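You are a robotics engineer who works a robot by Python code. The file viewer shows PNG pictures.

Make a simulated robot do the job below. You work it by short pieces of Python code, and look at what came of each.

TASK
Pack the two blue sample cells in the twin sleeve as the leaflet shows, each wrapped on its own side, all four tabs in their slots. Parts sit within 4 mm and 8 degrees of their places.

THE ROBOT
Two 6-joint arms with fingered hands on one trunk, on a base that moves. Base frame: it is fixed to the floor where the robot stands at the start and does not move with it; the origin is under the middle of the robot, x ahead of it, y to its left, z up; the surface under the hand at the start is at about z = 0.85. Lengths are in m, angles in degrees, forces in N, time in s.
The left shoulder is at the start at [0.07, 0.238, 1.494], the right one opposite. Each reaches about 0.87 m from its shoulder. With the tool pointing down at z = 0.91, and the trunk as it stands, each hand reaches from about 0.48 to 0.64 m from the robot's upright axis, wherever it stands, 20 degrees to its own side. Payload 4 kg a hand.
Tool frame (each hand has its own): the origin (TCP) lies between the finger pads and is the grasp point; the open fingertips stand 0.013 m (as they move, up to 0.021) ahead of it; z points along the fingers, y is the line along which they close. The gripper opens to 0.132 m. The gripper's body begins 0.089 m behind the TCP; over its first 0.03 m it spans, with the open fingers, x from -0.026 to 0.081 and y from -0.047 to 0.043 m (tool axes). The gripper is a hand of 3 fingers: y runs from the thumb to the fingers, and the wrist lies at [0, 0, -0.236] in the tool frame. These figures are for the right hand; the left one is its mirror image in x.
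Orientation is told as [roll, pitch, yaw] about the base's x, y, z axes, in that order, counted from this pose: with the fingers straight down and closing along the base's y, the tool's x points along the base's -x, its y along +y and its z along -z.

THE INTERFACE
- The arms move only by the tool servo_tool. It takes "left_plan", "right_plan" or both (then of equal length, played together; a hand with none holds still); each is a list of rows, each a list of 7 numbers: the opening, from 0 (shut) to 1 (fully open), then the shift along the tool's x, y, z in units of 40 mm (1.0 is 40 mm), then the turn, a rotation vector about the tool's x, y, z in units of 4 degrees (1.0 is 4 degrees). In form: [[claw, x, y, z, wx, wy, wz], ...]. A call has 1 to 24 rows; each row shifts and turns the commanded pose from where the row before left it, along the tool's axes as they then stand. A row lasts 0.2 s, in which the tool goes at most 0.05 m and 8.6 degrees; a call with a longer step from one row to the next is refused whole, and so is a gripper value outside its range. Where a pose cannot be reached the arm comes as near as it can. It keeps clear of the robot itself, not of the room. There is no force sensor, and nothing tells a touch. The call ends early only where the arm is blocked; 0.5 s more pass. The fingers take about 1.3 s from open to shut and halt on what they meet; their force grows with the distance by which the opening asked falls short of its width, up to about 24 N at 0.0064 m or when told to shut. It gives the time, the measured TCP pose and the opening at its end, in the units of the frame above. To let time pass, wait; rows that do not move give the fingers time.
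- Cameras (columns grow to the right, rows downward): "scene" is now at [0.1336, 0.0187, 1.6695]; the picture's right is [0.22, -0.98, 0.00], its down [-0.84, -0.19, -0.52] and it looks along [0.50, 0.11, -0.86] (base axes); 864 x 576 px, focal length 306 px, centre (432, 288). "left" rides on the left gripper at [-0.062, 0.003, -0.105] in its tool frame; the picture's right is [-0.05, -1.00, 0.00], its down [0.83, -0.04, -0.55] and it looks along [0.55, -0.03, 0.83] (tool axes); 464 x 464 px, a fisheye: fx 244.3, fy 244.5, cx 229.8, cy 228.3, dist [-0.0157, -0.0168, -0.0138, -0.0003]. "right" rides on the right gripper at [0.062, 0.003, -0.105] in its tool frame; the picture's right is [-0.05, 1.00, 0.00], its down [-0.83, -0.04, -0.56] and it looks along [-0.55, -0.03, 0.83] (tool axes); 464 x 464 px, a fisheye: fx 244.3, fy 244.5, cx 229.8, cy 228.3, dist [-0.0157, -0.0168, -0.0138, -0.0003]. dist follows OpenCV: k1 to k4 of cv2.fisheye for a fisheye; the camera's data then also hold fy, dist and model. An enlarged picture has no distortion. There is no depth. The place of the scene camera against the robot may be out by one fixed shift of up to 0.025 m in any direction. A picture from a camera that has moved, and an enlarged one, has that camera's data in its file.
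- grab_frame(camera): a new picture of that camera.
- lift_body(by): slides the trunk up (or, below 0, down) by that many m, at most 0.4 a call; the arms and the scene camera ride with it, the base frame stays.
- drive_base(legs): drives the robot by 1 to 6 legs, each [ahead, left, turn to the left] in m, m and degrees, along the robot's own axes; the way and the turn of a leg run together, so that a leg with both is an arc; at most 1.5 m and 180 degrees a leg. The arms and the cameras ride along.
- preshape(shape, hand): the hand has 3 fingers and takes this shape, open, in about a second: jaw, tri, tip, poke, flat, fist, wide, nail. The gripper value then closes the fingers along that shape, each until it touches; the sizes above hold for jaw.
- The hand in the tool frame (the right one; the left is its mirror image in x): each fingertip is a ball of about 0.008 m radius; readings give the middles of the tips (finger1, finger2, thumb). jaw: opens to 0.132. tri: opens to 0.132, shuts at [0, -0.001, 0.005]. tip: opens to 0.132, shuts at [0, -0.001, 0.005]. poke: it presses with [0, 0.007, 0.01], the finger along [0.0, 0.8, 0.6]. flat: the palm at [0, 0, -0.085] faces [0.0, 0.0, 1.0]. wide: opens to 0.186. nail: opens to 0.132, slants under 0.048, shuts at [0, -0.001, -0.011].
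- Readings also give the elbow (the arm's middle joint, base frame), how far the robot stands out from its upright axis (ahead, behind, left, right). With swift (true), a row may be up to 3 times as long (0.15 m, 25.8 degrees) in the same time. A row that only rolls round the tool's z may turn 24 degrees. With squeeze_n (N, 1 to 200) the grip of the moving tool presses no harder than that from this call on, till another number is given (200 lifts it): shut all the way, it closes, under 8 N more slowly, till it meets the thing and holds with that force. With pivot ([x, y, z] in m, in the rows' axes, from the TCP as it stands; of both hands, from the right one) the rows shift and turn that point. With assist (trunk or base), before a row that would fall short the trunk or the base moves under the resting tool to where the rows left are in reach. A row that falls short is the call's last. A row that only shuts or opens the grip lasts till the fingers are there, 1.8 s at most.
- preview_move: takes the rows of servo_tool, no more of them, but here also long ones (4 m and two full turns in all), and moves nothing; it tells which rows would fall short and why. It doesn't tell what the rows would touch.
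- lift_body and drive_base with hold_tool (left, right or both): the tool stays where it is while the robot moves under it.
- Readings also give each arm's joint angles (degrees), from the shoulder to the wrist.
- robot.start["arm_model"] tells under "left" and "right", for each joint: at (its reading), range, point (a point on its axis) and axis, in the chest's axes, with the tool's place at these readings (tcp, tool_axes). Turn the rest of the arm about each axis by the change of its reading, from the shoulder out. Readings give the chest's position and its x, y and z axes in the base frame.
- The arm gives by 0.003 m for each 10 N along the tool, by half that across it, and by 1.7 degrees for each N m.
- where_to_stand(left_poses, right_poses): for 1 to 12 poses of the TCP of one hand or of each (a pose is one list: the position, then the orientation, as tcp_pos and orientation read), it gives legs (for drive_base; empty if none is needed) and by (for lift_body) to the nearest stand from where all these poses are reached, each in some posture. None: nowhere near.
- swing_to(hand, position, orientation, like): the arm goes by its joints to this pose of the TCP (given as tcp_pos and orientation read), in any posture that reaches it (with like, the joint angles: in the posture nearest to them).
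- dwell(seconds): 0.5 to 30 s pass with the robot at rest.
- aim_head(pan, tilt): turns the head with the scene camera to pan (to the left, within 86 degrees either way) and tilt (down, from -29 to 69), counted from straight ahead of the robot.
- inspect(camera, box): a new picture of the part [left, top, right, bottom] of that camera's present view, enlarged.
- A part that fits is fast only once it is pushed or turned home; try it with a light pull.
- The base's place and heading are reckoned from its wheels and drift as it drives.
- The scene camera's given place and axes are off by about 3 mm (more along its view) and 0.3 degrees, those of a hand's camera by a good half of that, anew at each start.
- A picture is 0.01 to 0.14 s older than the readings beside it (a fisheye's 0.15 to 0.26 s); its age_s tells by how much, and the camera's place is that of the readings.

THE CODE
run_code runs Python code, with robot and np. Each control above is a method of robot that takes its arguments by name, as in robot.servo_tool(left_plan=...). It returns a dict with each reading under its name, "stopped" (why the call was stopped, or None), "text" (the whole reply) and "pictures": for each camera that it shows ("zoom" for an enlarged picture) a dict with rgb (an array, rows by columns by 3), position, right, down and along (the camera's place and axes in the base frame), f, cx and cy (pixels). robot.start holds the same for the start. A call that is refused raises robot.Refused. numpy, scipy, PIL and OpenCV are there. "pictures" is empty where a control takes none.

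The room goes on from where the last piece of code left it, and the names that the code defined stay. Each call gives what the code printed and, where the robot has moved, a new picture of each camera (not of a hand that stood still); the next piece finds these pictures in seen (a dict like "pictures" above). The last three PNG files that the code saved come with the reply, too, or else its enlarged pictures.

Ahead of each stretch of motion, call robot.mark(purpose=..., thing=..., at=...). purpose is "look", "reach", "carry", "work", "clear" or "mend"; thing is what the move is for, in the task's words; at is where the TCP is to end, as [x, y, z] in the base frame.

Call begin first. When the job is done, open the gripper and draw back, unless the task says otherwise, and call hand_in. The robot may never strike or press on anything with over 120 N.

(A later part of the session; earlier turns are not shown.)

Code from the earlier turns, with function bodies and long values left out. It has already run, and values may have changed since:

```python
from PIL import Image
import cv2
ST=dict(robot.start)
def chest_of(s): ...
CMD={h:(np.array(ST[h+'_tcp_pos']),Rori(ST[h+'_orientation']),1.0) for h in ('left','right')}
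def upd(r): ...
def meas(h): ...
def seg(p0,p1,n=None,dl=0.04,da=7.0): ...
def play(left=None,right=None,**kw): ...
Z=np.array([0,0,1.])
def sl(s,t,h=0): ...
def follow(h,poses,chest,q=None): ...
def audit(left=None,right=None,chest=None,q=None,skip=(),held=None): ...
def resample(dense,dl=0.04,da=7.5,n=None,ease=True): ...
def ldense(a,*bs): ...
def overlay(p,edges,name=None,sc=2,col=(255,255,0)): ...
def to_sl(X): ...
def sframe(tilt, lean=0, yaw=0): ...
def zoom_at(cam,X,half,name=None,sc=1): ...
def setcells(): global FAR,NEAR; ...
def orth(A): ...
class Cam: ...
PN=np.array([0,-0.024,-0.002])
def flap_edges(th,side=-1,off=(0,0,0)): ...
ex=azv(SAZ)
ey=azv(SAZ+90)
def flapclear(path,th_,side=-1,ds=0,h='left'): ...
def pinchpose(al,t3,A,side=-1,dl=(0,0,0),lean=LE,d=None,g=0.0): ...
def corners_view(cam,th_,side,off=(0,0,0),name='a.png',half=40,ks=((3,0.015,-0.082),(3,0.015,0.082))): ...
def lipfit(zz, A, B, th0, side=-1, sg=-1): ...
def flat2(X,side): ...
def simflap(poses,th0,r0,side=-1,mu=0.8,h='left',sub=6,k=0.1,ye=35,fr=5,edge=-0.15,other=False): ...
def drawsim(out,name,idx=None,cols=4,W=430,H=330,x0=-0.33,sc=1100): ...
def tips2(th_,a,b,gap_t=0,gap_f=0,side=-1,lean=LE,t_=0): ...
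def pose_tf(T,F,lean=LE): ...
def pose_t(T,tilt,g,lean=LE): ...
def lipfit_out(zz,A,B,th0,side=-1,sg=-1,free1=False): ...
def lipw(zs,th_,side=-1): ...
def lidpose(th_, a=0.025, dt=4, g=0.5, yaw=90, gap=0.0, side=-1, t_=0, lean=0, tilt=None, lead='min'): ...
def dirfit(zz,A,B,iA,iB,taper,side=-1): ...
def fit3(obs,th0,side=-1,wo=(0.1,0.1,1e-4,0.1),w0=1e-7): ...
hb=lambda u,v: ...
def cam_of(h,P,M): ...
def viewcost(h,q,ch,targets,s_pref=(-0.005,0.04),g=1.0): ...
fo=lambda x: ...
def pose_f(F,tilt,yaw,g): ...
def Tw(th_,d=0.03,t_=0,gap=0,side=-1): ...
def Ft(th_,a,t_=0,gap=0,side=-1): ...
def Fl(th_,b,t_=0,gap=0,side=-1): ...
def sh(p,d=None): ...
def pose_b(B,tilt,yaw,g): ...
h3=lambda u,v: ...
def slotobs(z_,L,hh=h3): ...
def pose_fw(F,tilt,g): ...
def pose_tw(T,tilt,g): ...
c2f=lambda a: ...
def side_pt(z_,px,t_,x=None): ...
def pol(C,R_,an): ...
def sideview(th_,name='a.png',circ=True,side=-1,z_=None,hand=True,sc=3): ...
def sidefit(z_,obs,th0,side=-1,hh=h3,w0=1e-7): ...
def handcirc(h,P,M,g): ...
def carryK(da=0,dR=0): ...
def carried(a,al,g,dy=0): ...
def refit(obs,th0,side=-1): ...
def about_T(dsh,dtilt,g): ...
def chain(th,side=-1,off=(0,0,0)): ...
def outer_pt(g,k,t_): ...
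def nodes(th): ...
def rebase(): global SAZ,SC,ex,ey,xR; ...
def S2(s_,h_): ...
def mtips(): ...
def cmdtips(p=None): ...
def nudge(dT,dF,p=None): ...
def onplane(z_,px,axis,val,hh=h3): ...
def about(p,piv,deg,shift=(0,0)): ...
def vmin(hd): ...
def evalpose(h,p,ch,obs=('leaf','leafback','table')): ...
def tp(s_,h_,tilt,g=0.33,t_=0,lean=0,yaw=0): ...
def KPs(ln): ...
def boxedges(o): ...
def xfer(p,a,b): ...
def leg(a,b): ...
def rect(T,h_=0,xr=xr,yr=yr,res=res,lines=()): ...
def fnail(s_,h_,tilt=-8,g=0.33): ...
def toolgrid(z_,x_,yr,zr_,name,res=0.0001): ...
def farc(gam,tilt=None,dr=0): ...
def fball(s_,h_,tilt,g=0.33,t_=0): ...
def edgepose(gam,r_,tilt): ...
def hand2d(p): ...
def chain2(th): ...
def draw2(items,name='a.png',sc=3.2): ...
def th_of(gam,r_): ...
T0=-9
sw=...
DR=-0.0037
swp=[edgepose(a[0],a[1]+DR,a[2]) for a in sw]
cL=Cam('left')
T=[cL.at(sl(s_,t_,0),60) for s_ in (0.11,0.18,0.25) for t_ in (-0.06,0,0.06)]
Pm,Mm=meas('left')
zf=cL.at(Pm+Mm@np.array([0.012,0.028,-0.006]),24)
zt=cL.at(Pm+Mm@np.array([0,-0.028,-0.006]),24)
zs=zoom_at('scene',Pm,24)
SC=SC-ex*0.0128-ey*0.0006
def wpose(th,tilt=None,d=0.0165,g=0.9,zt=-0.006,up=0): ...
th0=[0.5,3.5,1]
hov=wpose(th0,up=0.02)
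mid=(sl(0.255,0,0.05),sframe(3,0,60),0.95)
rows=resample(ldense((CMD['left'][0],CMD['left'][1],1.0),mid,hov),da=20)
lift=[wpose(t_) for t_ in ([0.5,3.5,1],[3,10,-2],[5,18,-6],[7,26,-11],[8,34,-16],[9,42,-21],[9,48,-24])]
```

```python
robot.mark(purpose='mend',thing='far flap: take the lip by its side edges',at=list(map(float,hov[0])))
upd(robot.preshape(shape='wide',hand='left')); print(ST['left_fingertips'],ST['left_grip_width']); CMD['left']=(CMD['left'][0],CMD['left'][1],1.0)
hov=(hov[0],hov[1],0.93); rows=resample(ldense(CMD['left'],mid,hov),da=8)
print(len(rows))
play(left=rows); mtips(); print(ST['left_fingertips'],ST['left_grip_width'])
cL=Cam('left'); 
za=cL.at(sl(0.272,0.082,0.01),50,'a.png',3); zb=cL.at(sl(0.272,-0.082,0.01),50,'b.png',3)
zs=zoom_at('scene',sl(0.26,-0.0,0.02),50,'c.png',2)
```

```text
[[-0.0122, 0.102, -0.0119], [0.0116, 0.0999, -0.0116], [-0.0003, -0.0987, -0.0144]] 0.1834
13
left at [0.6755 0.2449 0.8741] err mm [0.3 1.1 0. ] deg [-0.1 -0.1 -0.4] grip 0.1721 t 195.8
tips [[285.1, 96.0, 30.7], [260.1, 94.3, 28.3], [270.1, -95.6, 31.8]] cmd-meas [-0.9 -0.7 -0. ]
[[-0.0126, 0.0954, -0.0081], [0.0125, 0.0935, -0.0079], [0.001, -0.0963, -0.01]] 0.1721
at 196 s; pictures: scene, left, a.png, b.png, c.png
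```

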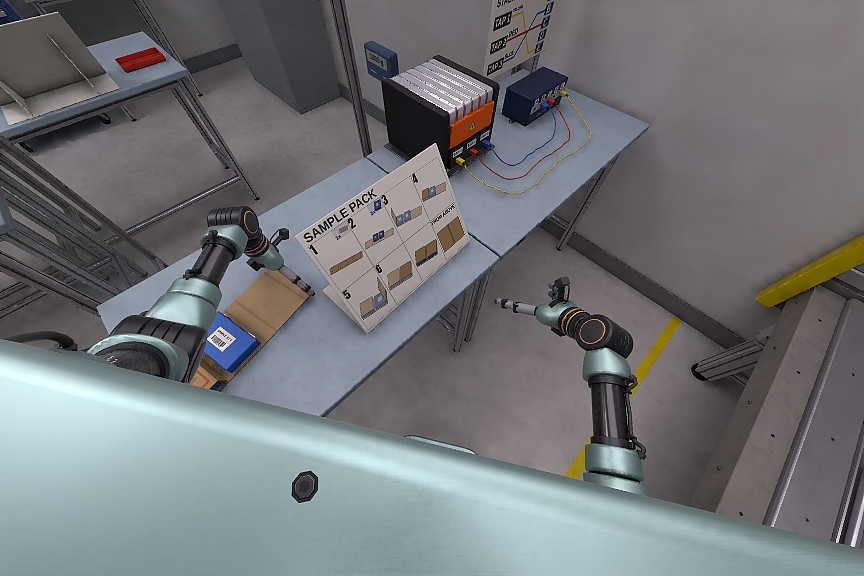

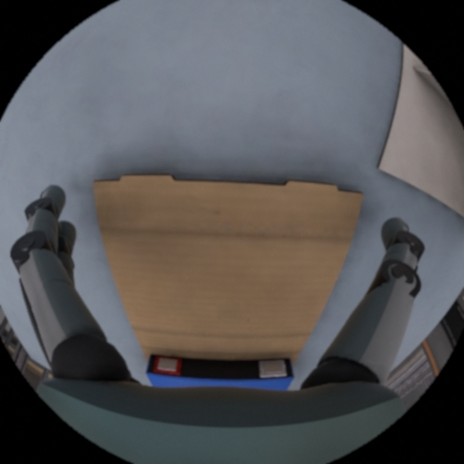

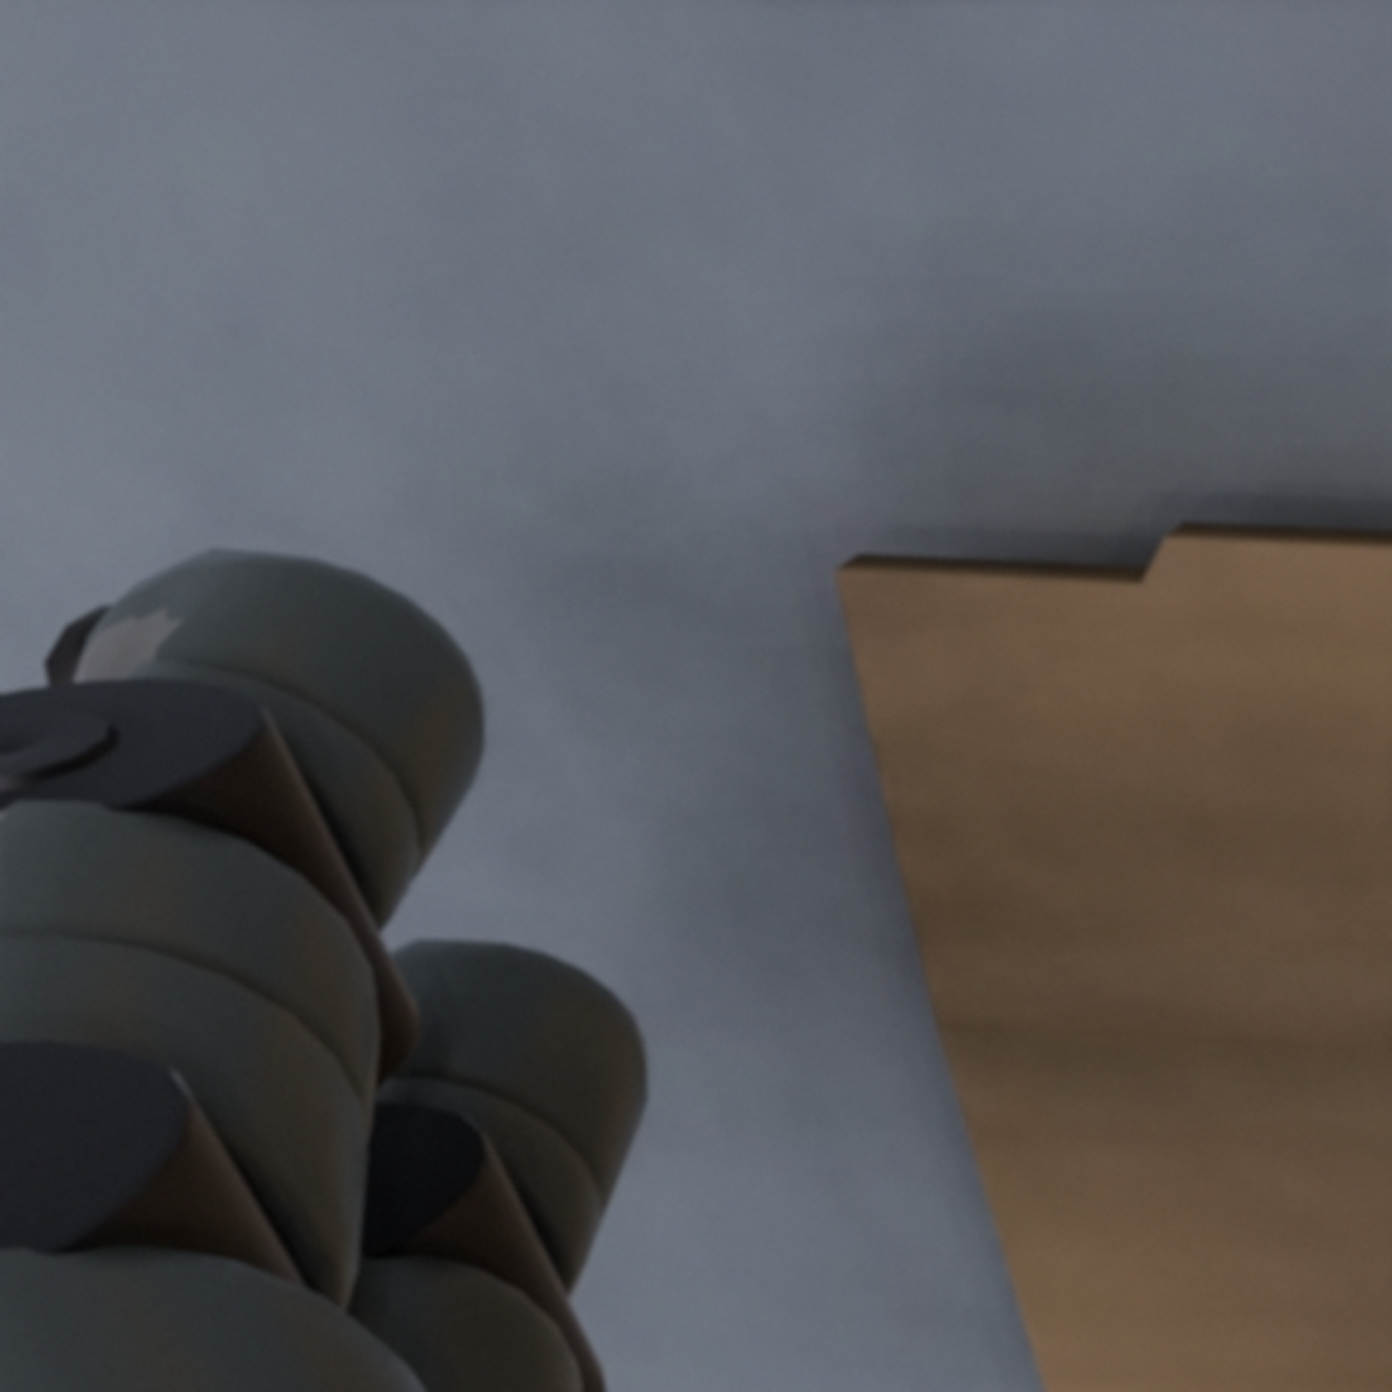

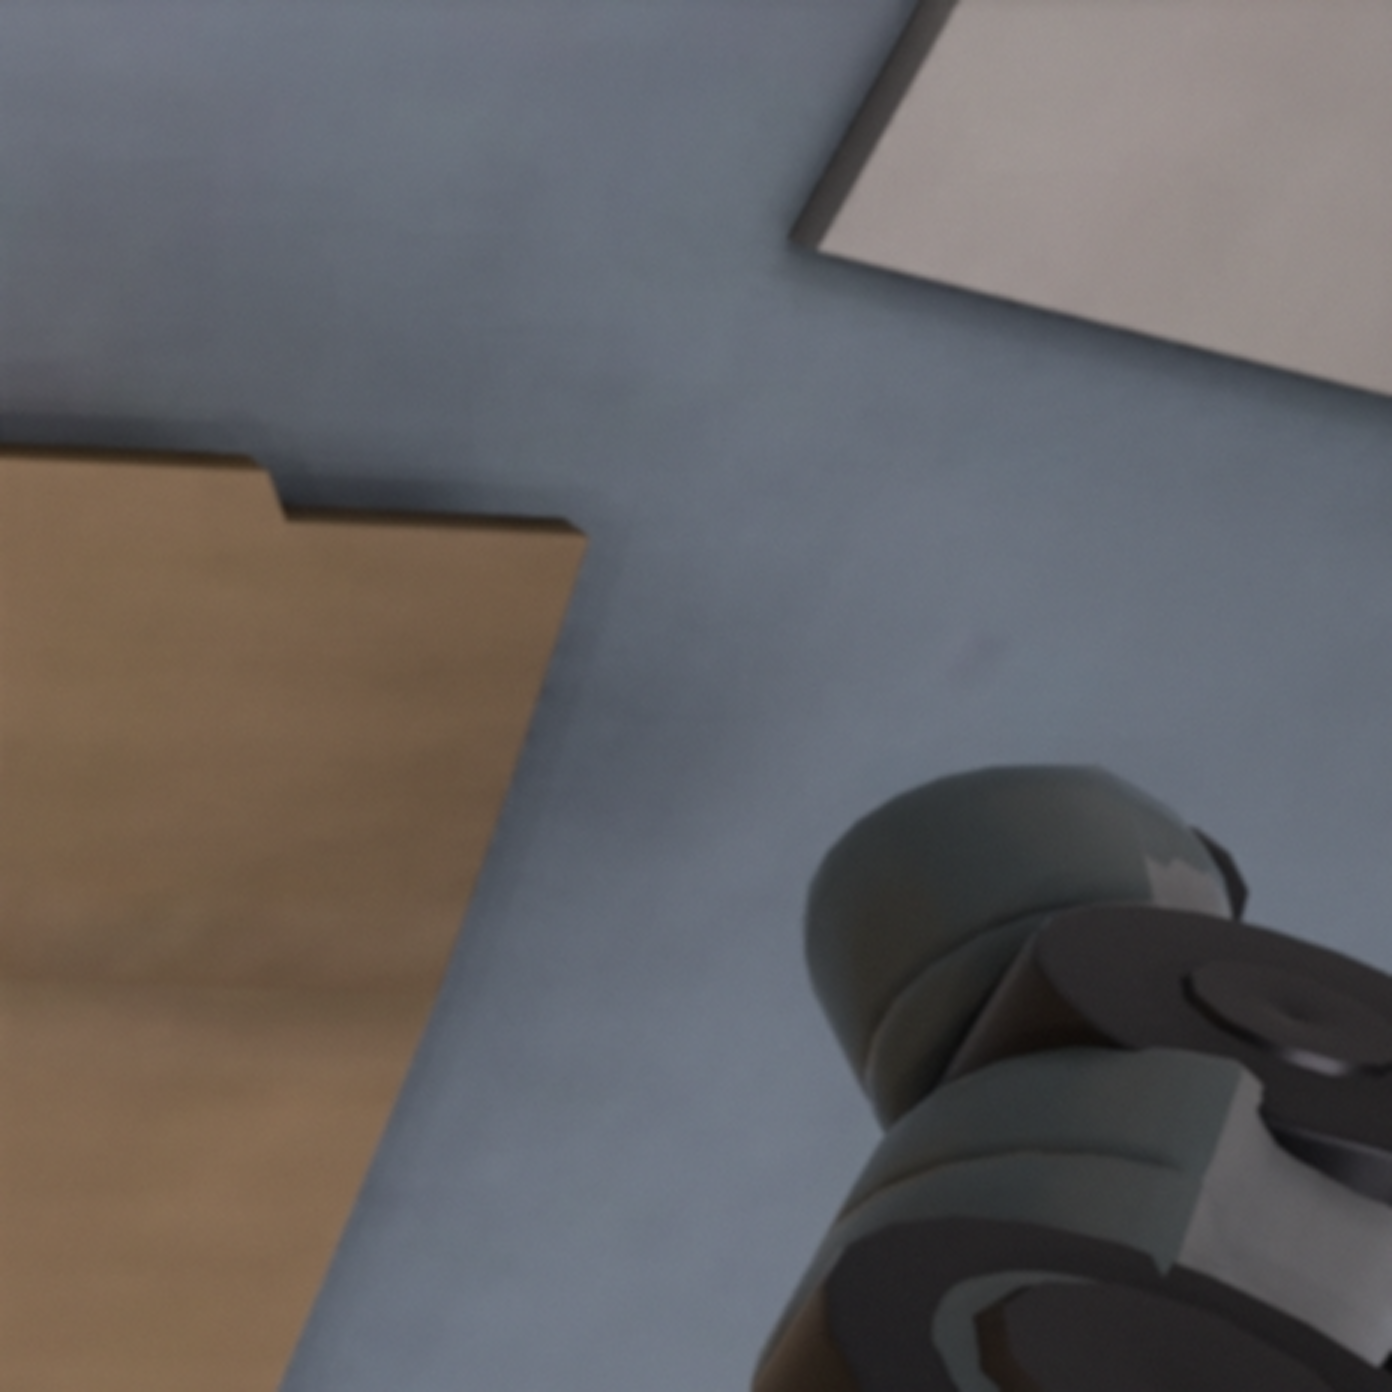

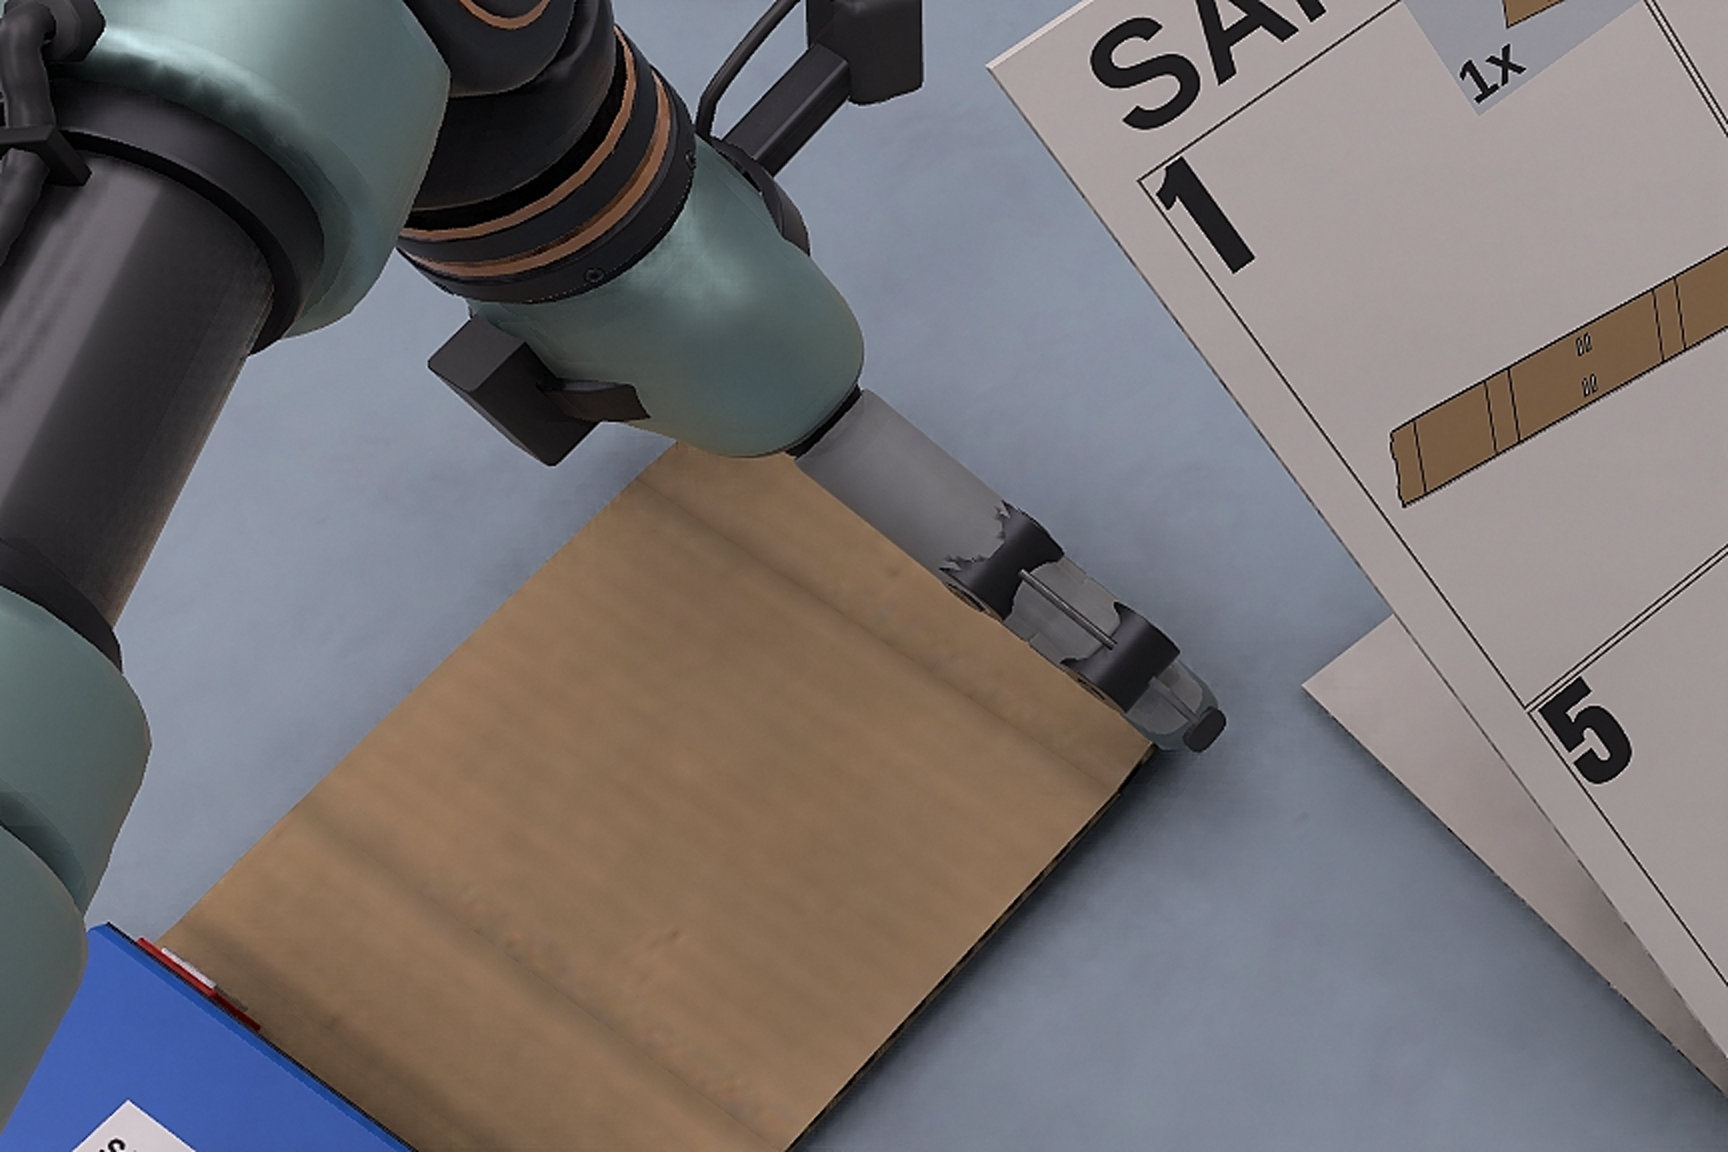

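```python
for hh in (0.006,0.008,0.010,0.012): print(hh,onplane(za,(836,570),'h',hh),onplane(zb,(588,536),'h',hh),onplane(za,(938,1025),'h',hh-0.002),onplane(zb,(441,990),'h',hh-0.002))
print('stand',onplane(zb,(816,249),'h',0),onplane(zb,(789,238),'h',-0.003))
```

```text
0.006 [283.1  82.7   6. ] [283.1 -81.8   6. ] [249.5  85.3   4. ] [249.7 -84.5   4. ]
0.008 [283.8  81.4   8. ] [283.8 -80.4   8. ] [250.7  84.    6. ] [250.9 -83.1   6. ]
0.01 [284.4  80.2  10. ] [284.4 -79.1  10. ] [251.9  82.7   8. ] [252.1 -81.7   8. ]
0.012 [285.1  78.9  12. ] [285.1 -77.7  12. ] [253.   81.4  10. ] [253.2 -80.4  10. ]
stand [299.5 -93.2   0. ] [299.5 -93.5  -3. ]
at 196 s; pictures: none, as the robot has not moved
```

```python
OFF=ex*-0.0035+ey*0.0003
M=sframe(4,0,90); Pg=sl(0.2715,0,0.0074)+OFF+M[:,2]*0.0051
grab=(Pg,M,0.93)
robot.mark(purpose='reach',thing='lip of the far flap',at=list(map(float,Pg)))
play(left=seg(CMD['left'],grab,n=3))
play(left=[(Pg,M,0.80)],squeeze_n=15); mtips(); print(ST['left_fingertips'])
cL=Cam('left'); 
za=cL.at(sl(0.27,0.082,0.01),40); zb=cL.at(sl(0.27,-0.082,0.01),40)
Image.fromarray(cv2.resize(np.hstack([za['rgb'],zb['rgb']]),None,fx=2,fy=2,interpolation=cv2.INTER_CUBIC)).save('a.png')
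zs=zoom_at('scene',sl(0.26,-0.0,0.02),50,'c.png',2)
```

```text
left at [0.6737 0.2412 0.8545] err mm [ 1.4 -0.8 -0.2] deg [ 0.1 -0.2 -0.5] grip 0.1721 t 197.0
left at [0.6741 0.2431 0.8559] err mm [1.8 1.1 1.2] deg [ 0.1 -0.2 -0.5] grip 0.1569 t 198.1
tips [[283.1, 87.0, 6.5], [259.3, 87.0, 5.7], [269.0, -87.2, 7.1]] cmd-meas [-2.1  0.2 -1.2]
[[-0.0121, 0.087, -0.0021], [0.0117, 0.0868, -0.003], [0.0005, -0.0873, -0.0036]]
at 198 s; pictures: scene, left, a.png, c.png
```

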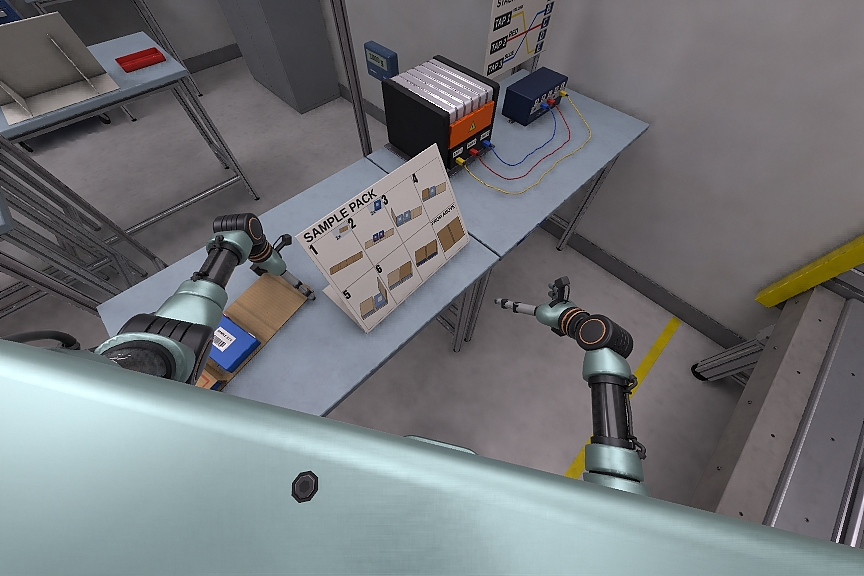

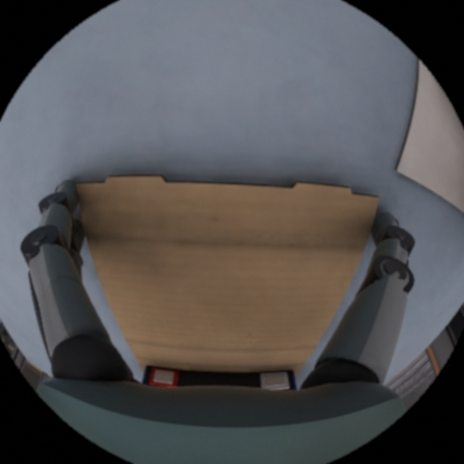

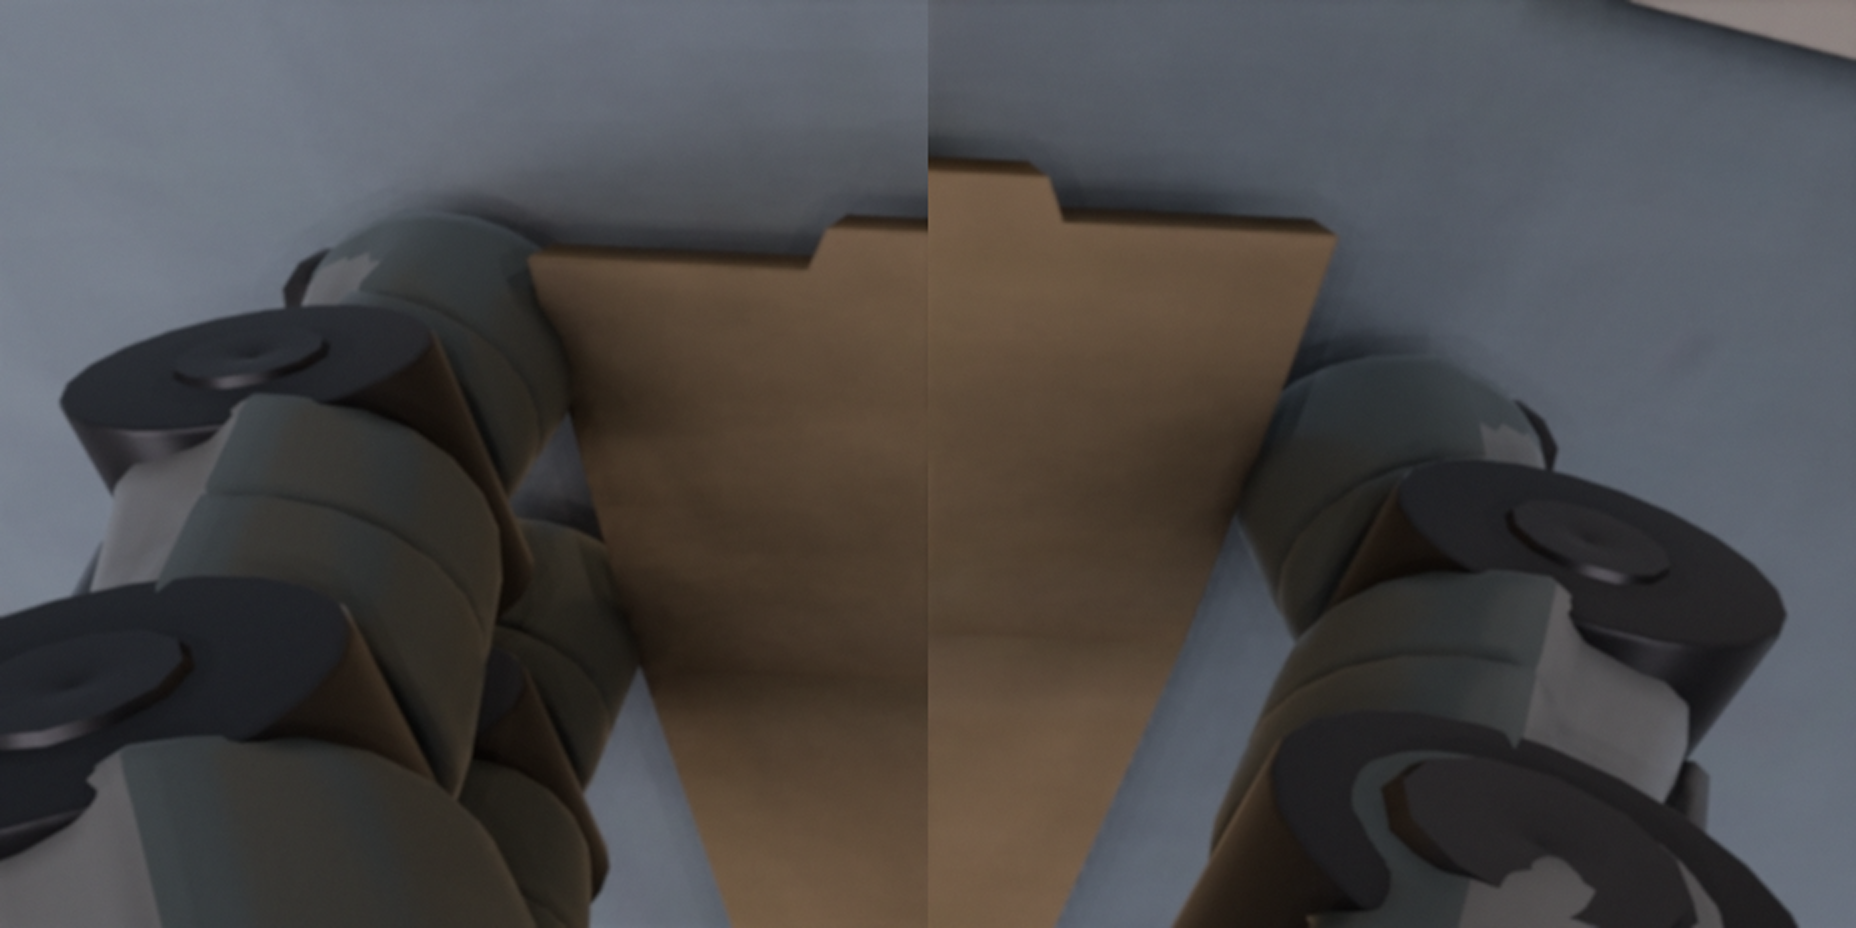

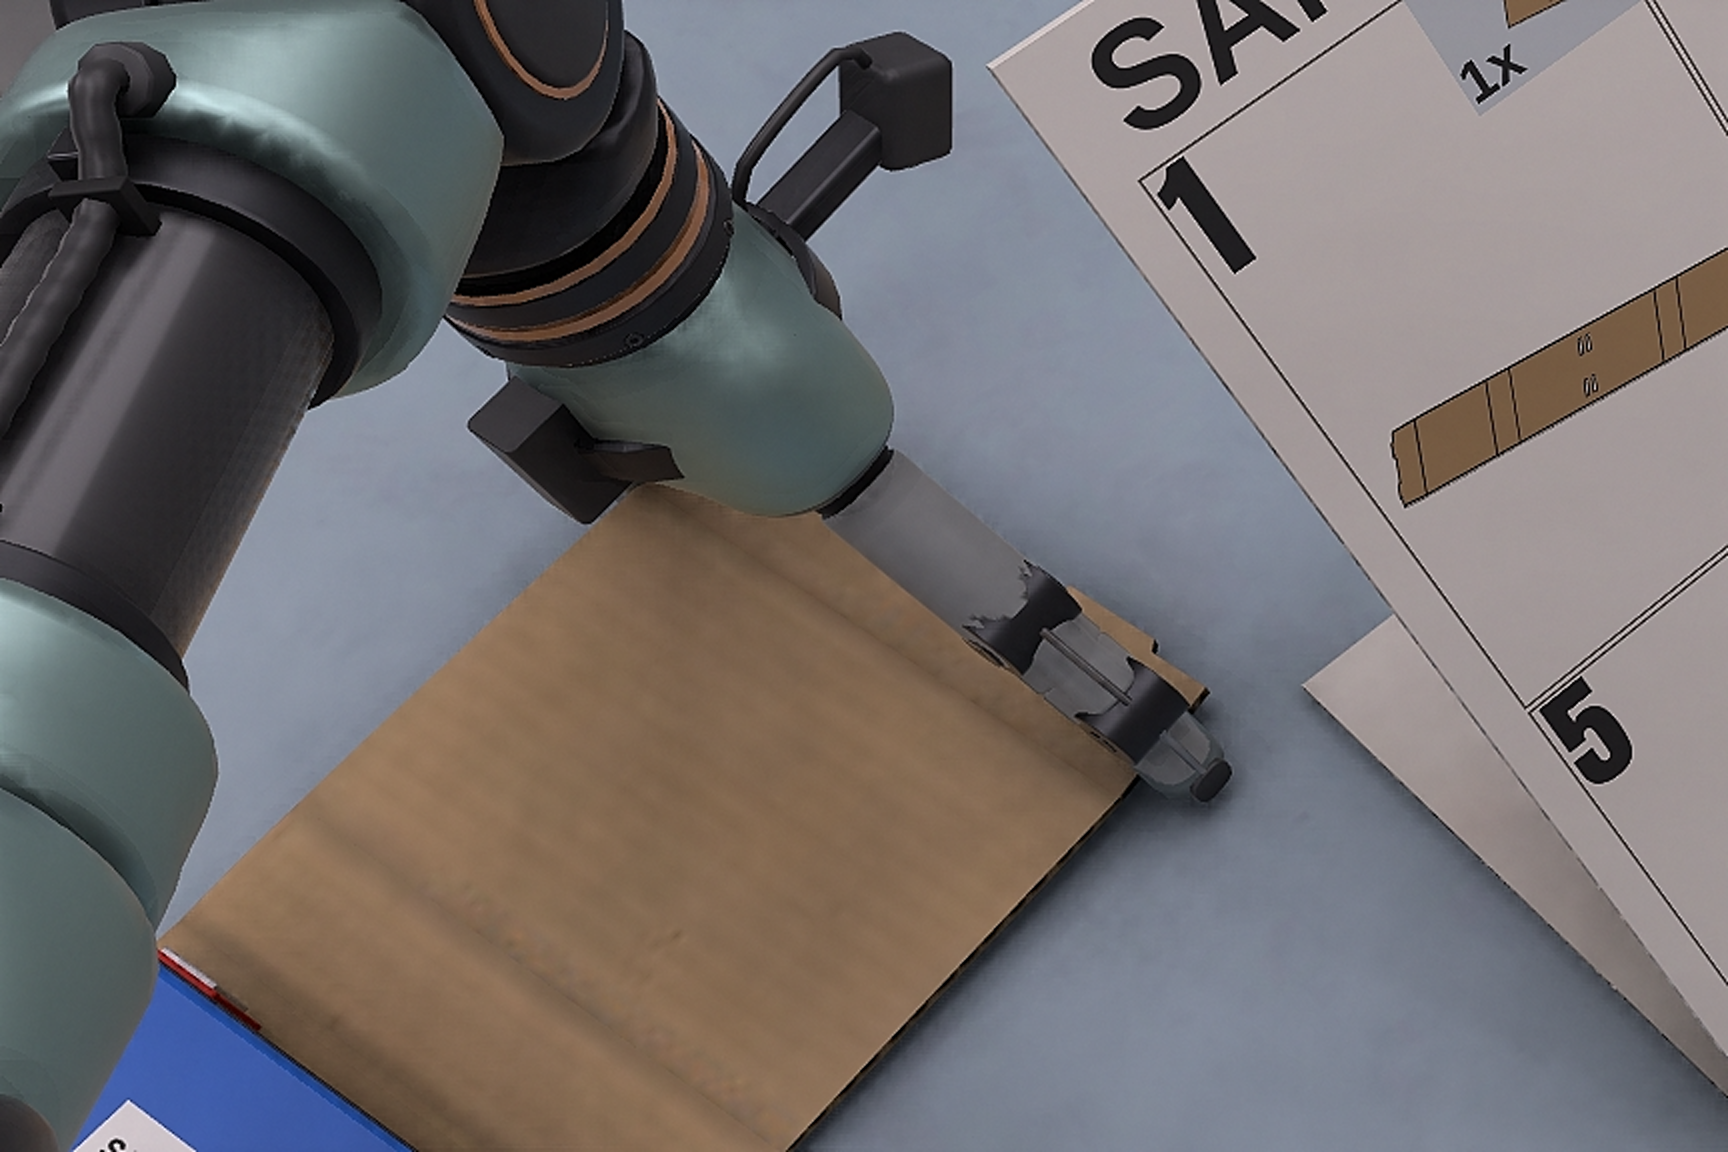

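```python
th0=[0.6,3.4,0]; w0=wpose(th0,zt=-0.004,g=0.8); OFW=CMD['left'][0]-w0[0]; print(OFW@np.array([ex,ey,Z]).T*1000)
def wp(th): p=wpose(th,zt=-0.004,g=0.8); return (p[0]+OFW,p[1],0.8)
keys=[th0,[3,10,-2],[5,18,-6],[7,26,-11],[9,34,-16],[11,42,-21],[12,49,-27]]
rows=resample(ldense(*[wp(k) for k in keys]),dl=0.016,da=5)
audit(left=rows); print([q.round() for q in follow('left',rows,chest_of(ST))][-3:])
robot.mark(purpose='work',thing='far flap: fold it up',at=list(map(float,rows[-1][0])))
play(left=rows); mtips()
zs=zoom_at('scene',sl(0.2,-0.02,0.05),56); overlay(zs,[(a-ex*0.0038,b-ex*0.0038) for a,b in flap_edges(keys[-1],1)],'c.png',2);
```

```text
[-3.1217  0.3    -1.1544]
left 9 rows; unreachable 0 margin 27.0 maxstep 10.0 end q [-30.  70.   0.  89.  94. -30.  51.]
  clear {'table': -0.002, 'glass': 0.24, 'leaf': 0.077, 'leafback': 0.092, 'leafbase': 0.046, 'cellN': 0.174, 'cellF': 0.112}
  arm-arm 0.345 at row 0
[array([-18.,  60.,   0.,  86.,  79., -43.,  56.]), array([-26.,  66.,   0.,  88.,  89., -34.,  53.]), array([-30.,  70.,   0.,  89.,  94., -30.,  51.])]
left at [0.629  0.2101 0.9574] err mm [1.8 1.7 1.1] deg [ 0.1 -0.  -0.3] grip 0.147 t 200.4
tips [[225.8, 82.6, 110.9], [204.9, 83.3, 98.7], [214.0, -83.2, 105.9]] cmd-meas [-2.4 -0.3 -1.1]
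at 200 s; pictures: scene, left, c.png
```

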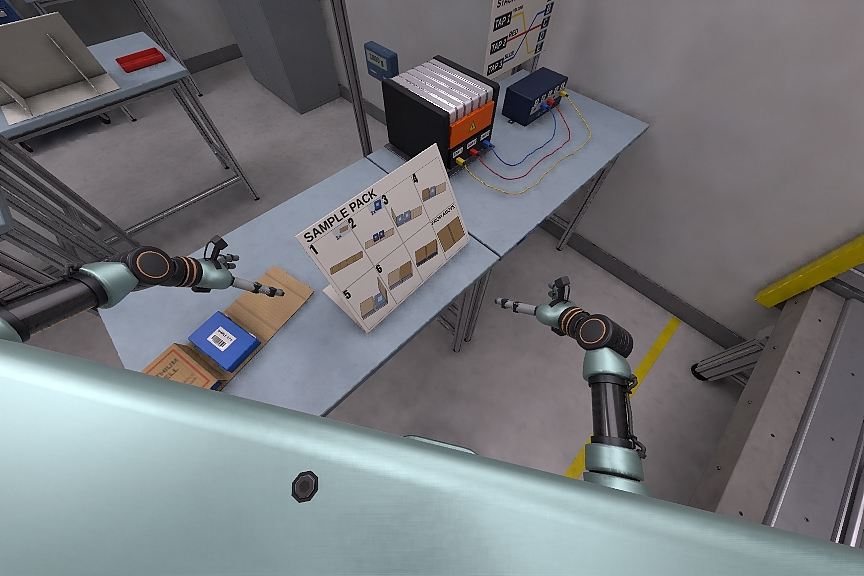

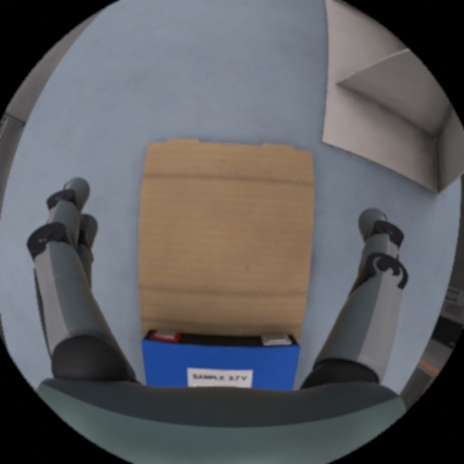

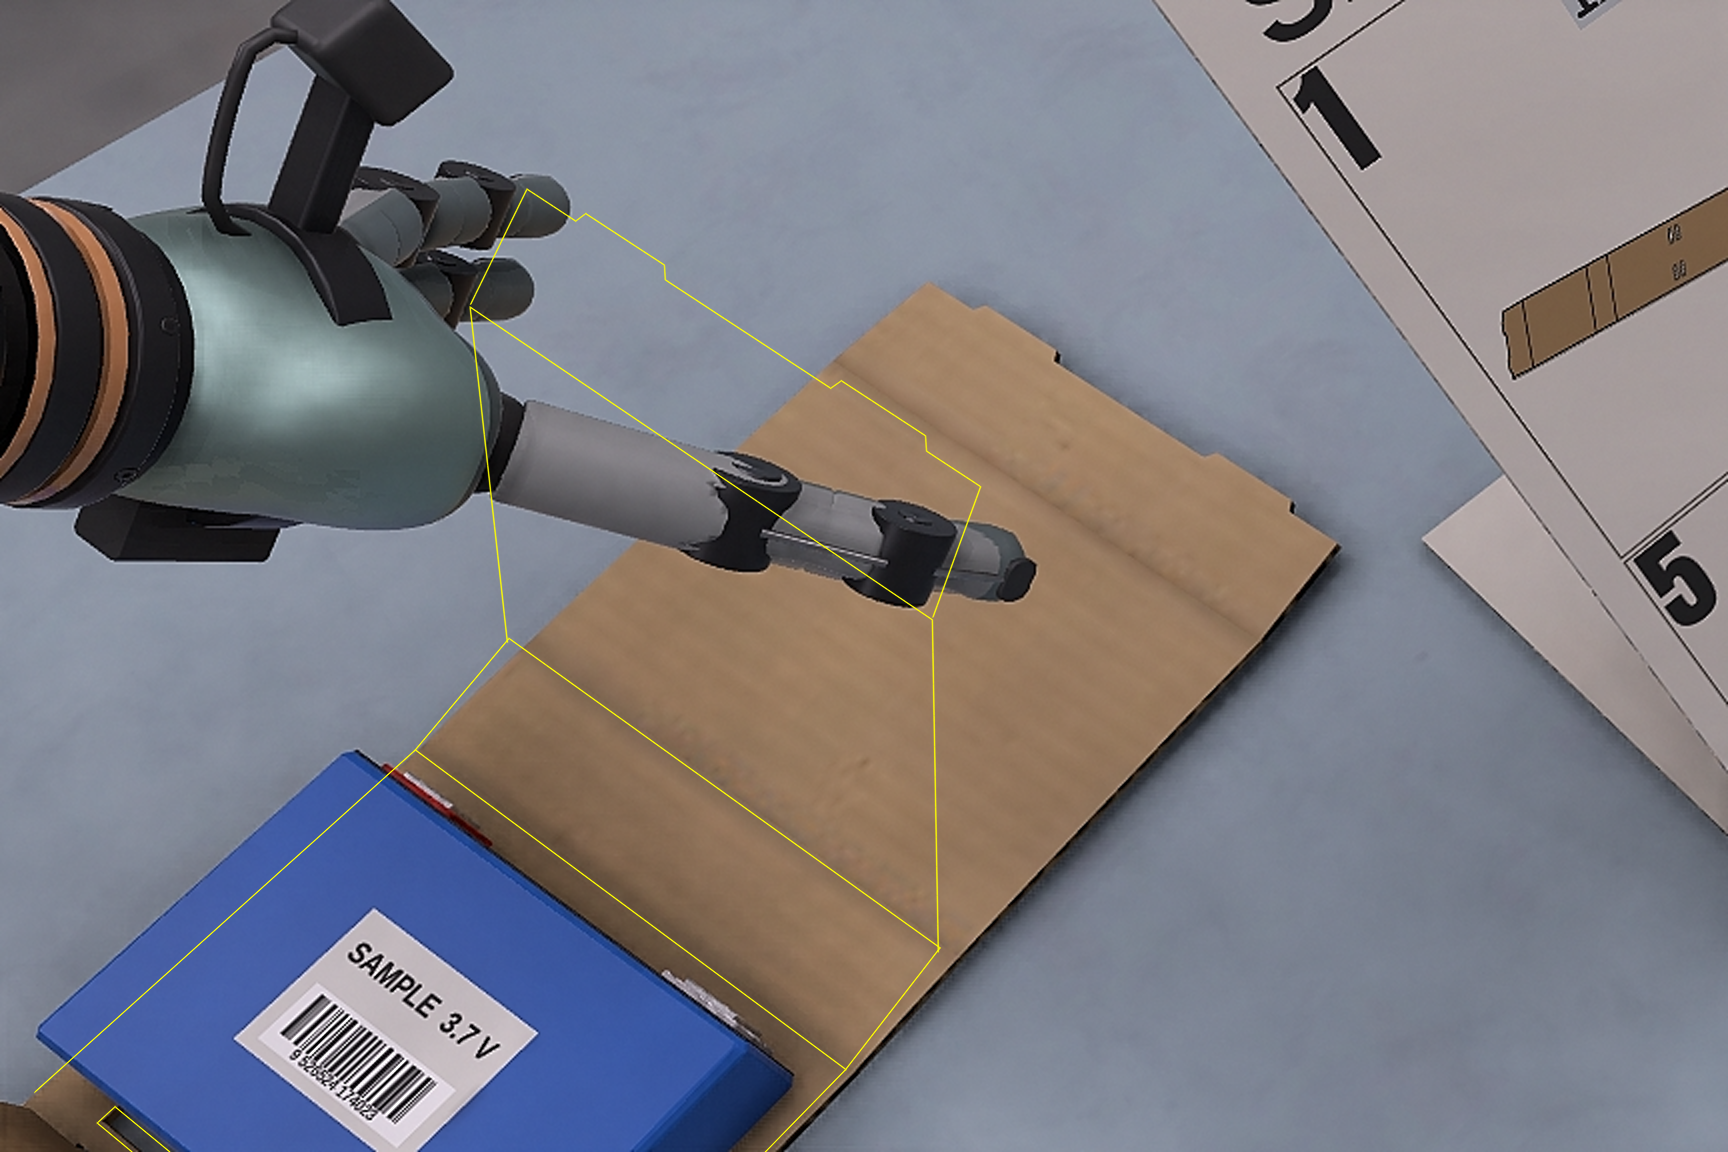

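```python
cL=Cam('left')
T=[cL.at(sl(s_,t_,0),60) for s_ in (0.12,0.19,0.26) for t_ in (-0.05,0.05)]
Image.fromarray(rect(T)).save('a.png')
Image.fromarray(rect([zoom_at('scene',sl(0.2,0,0),50)])).save('b.png'); print(to_sl(np.array(T[0]['position'])))
```

```text
[204.8248   3.3    225.6069]
at 200 s; pictures: a.png, b.png
```

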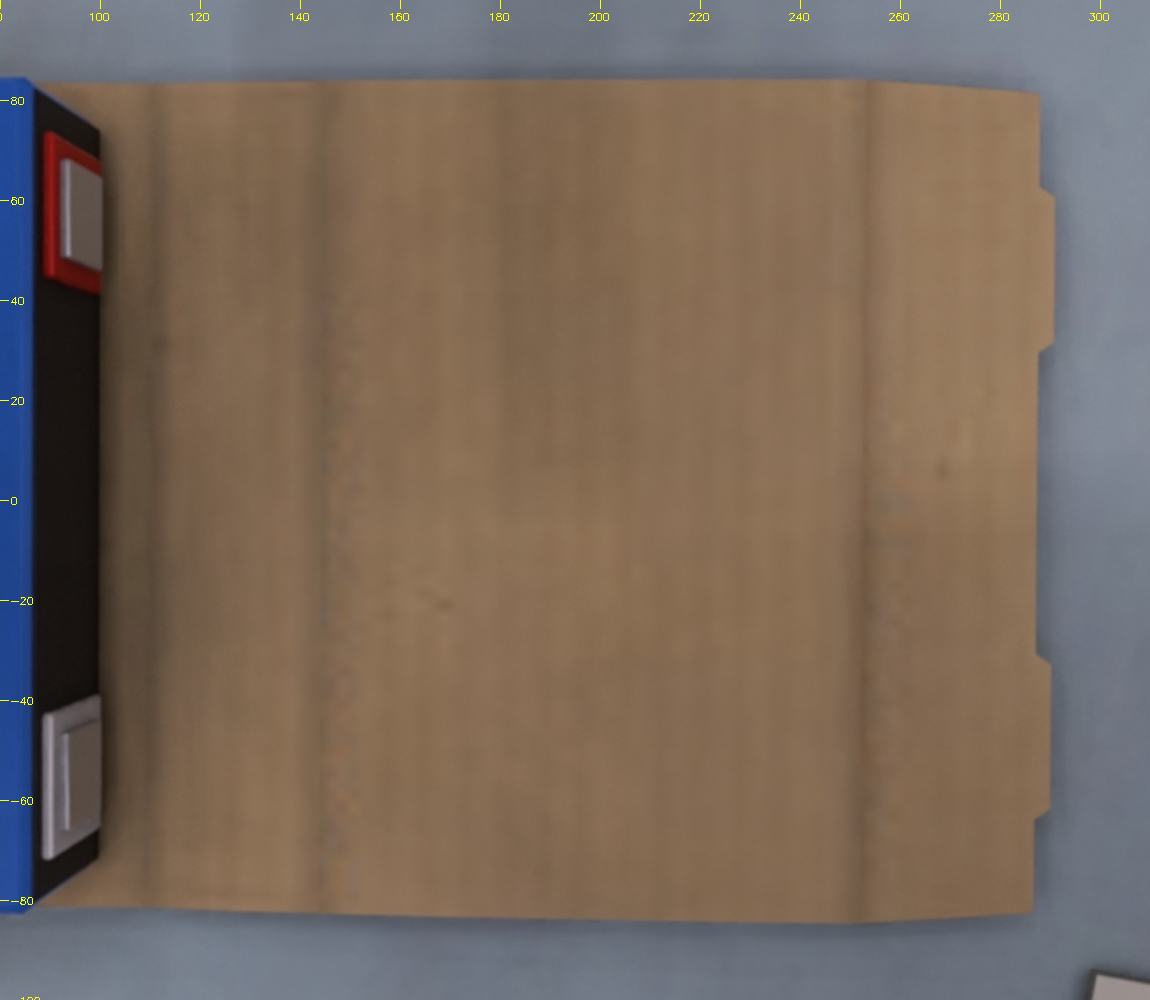

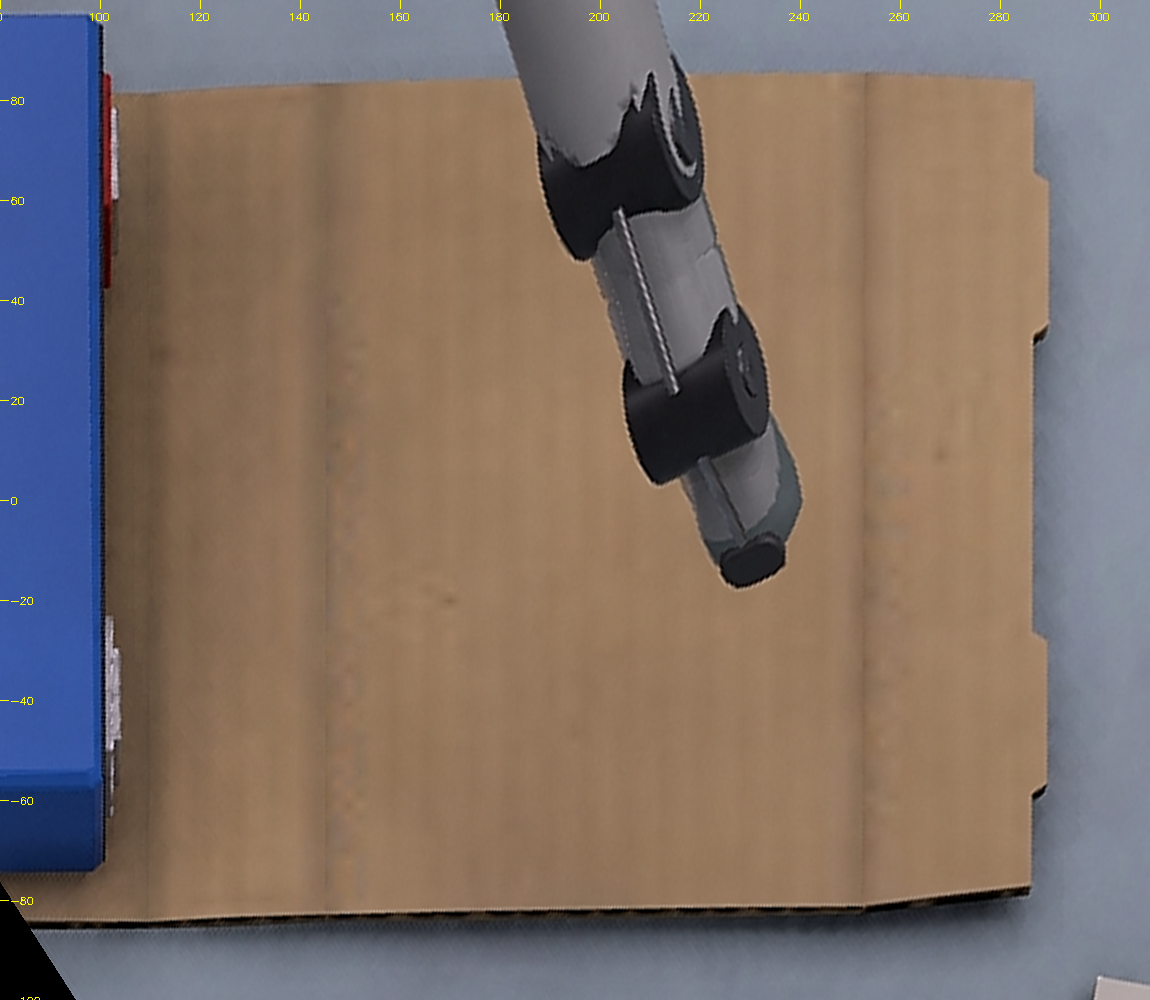

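```python
SC=SC+ex*0.0008; setcells()
def tnail(s_,h_,tilt=-8,g=0.33): M=sframe(tilt,0,180); return (sl(s_,0,h_)-M@PN,M,g)
robot.mark(purpose='mend',thing='far flap: hook its edge with the thumb nail',at=list(map(float,tnail(0.294,-0.004)[0])))
upd(robot.preshape(shape='nail',hand='left')); CMD['left']=(CMD['left'][0],CMD['left'][1],1.0)
w1=(sl(0.25,0,0.075),sframe(8,0,150),0.33)
hov=tnail(0.2925,0.012,-2)
rows=resample(ldense(CMD['left'],w1,tnail(0.292,0.035,-2),hov),dl=0.02,da=8)
rows=[(p[0],p[1],0.33) for p in rows]
audit(left=rows)
play(left=rows,squeeze_n=200); mtips(); print(ST['left_fingertips'],ST['left_grip_width'])
cL=Cam('left'); zl=cL.at(sl(0.28,0,0.003),95,'a.png',3)
```

```text
left 15 rows; unreachable 0 margin 21.4 maxstep 13.0 end q [ 24.  29.   0.  51.  26. -80. 142.]
  clear {'table': 0.0, 'glass': 0.227, 'leaf': 0.055, 'leafback': 0.079, 'leafbase': 0.09, 'cellN': 0.177, 'cellF': 0.101}
  arm-arm 0.345 at row 0
left at [0.673  0.2418 0.8646] err mm [-0.2 -0.5  1.4] deg [-0.2 -0.3 -0.2] grip 0.0424 t 204.6
tips [[240.1, 12.1, 24.0], [238.8, -12.1, 24.7], [299.3, -0.9, 23.4]] cmd-meas [ 0.5  0.3 -1.4]
[[-0.0122, 0.0283, -0.0109], [0.012, 0.0295, -0.0114], [0.0006, -0.0309, -0.0122]] 0.0424
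at 205 s; pictures: scene, left, a.png
```

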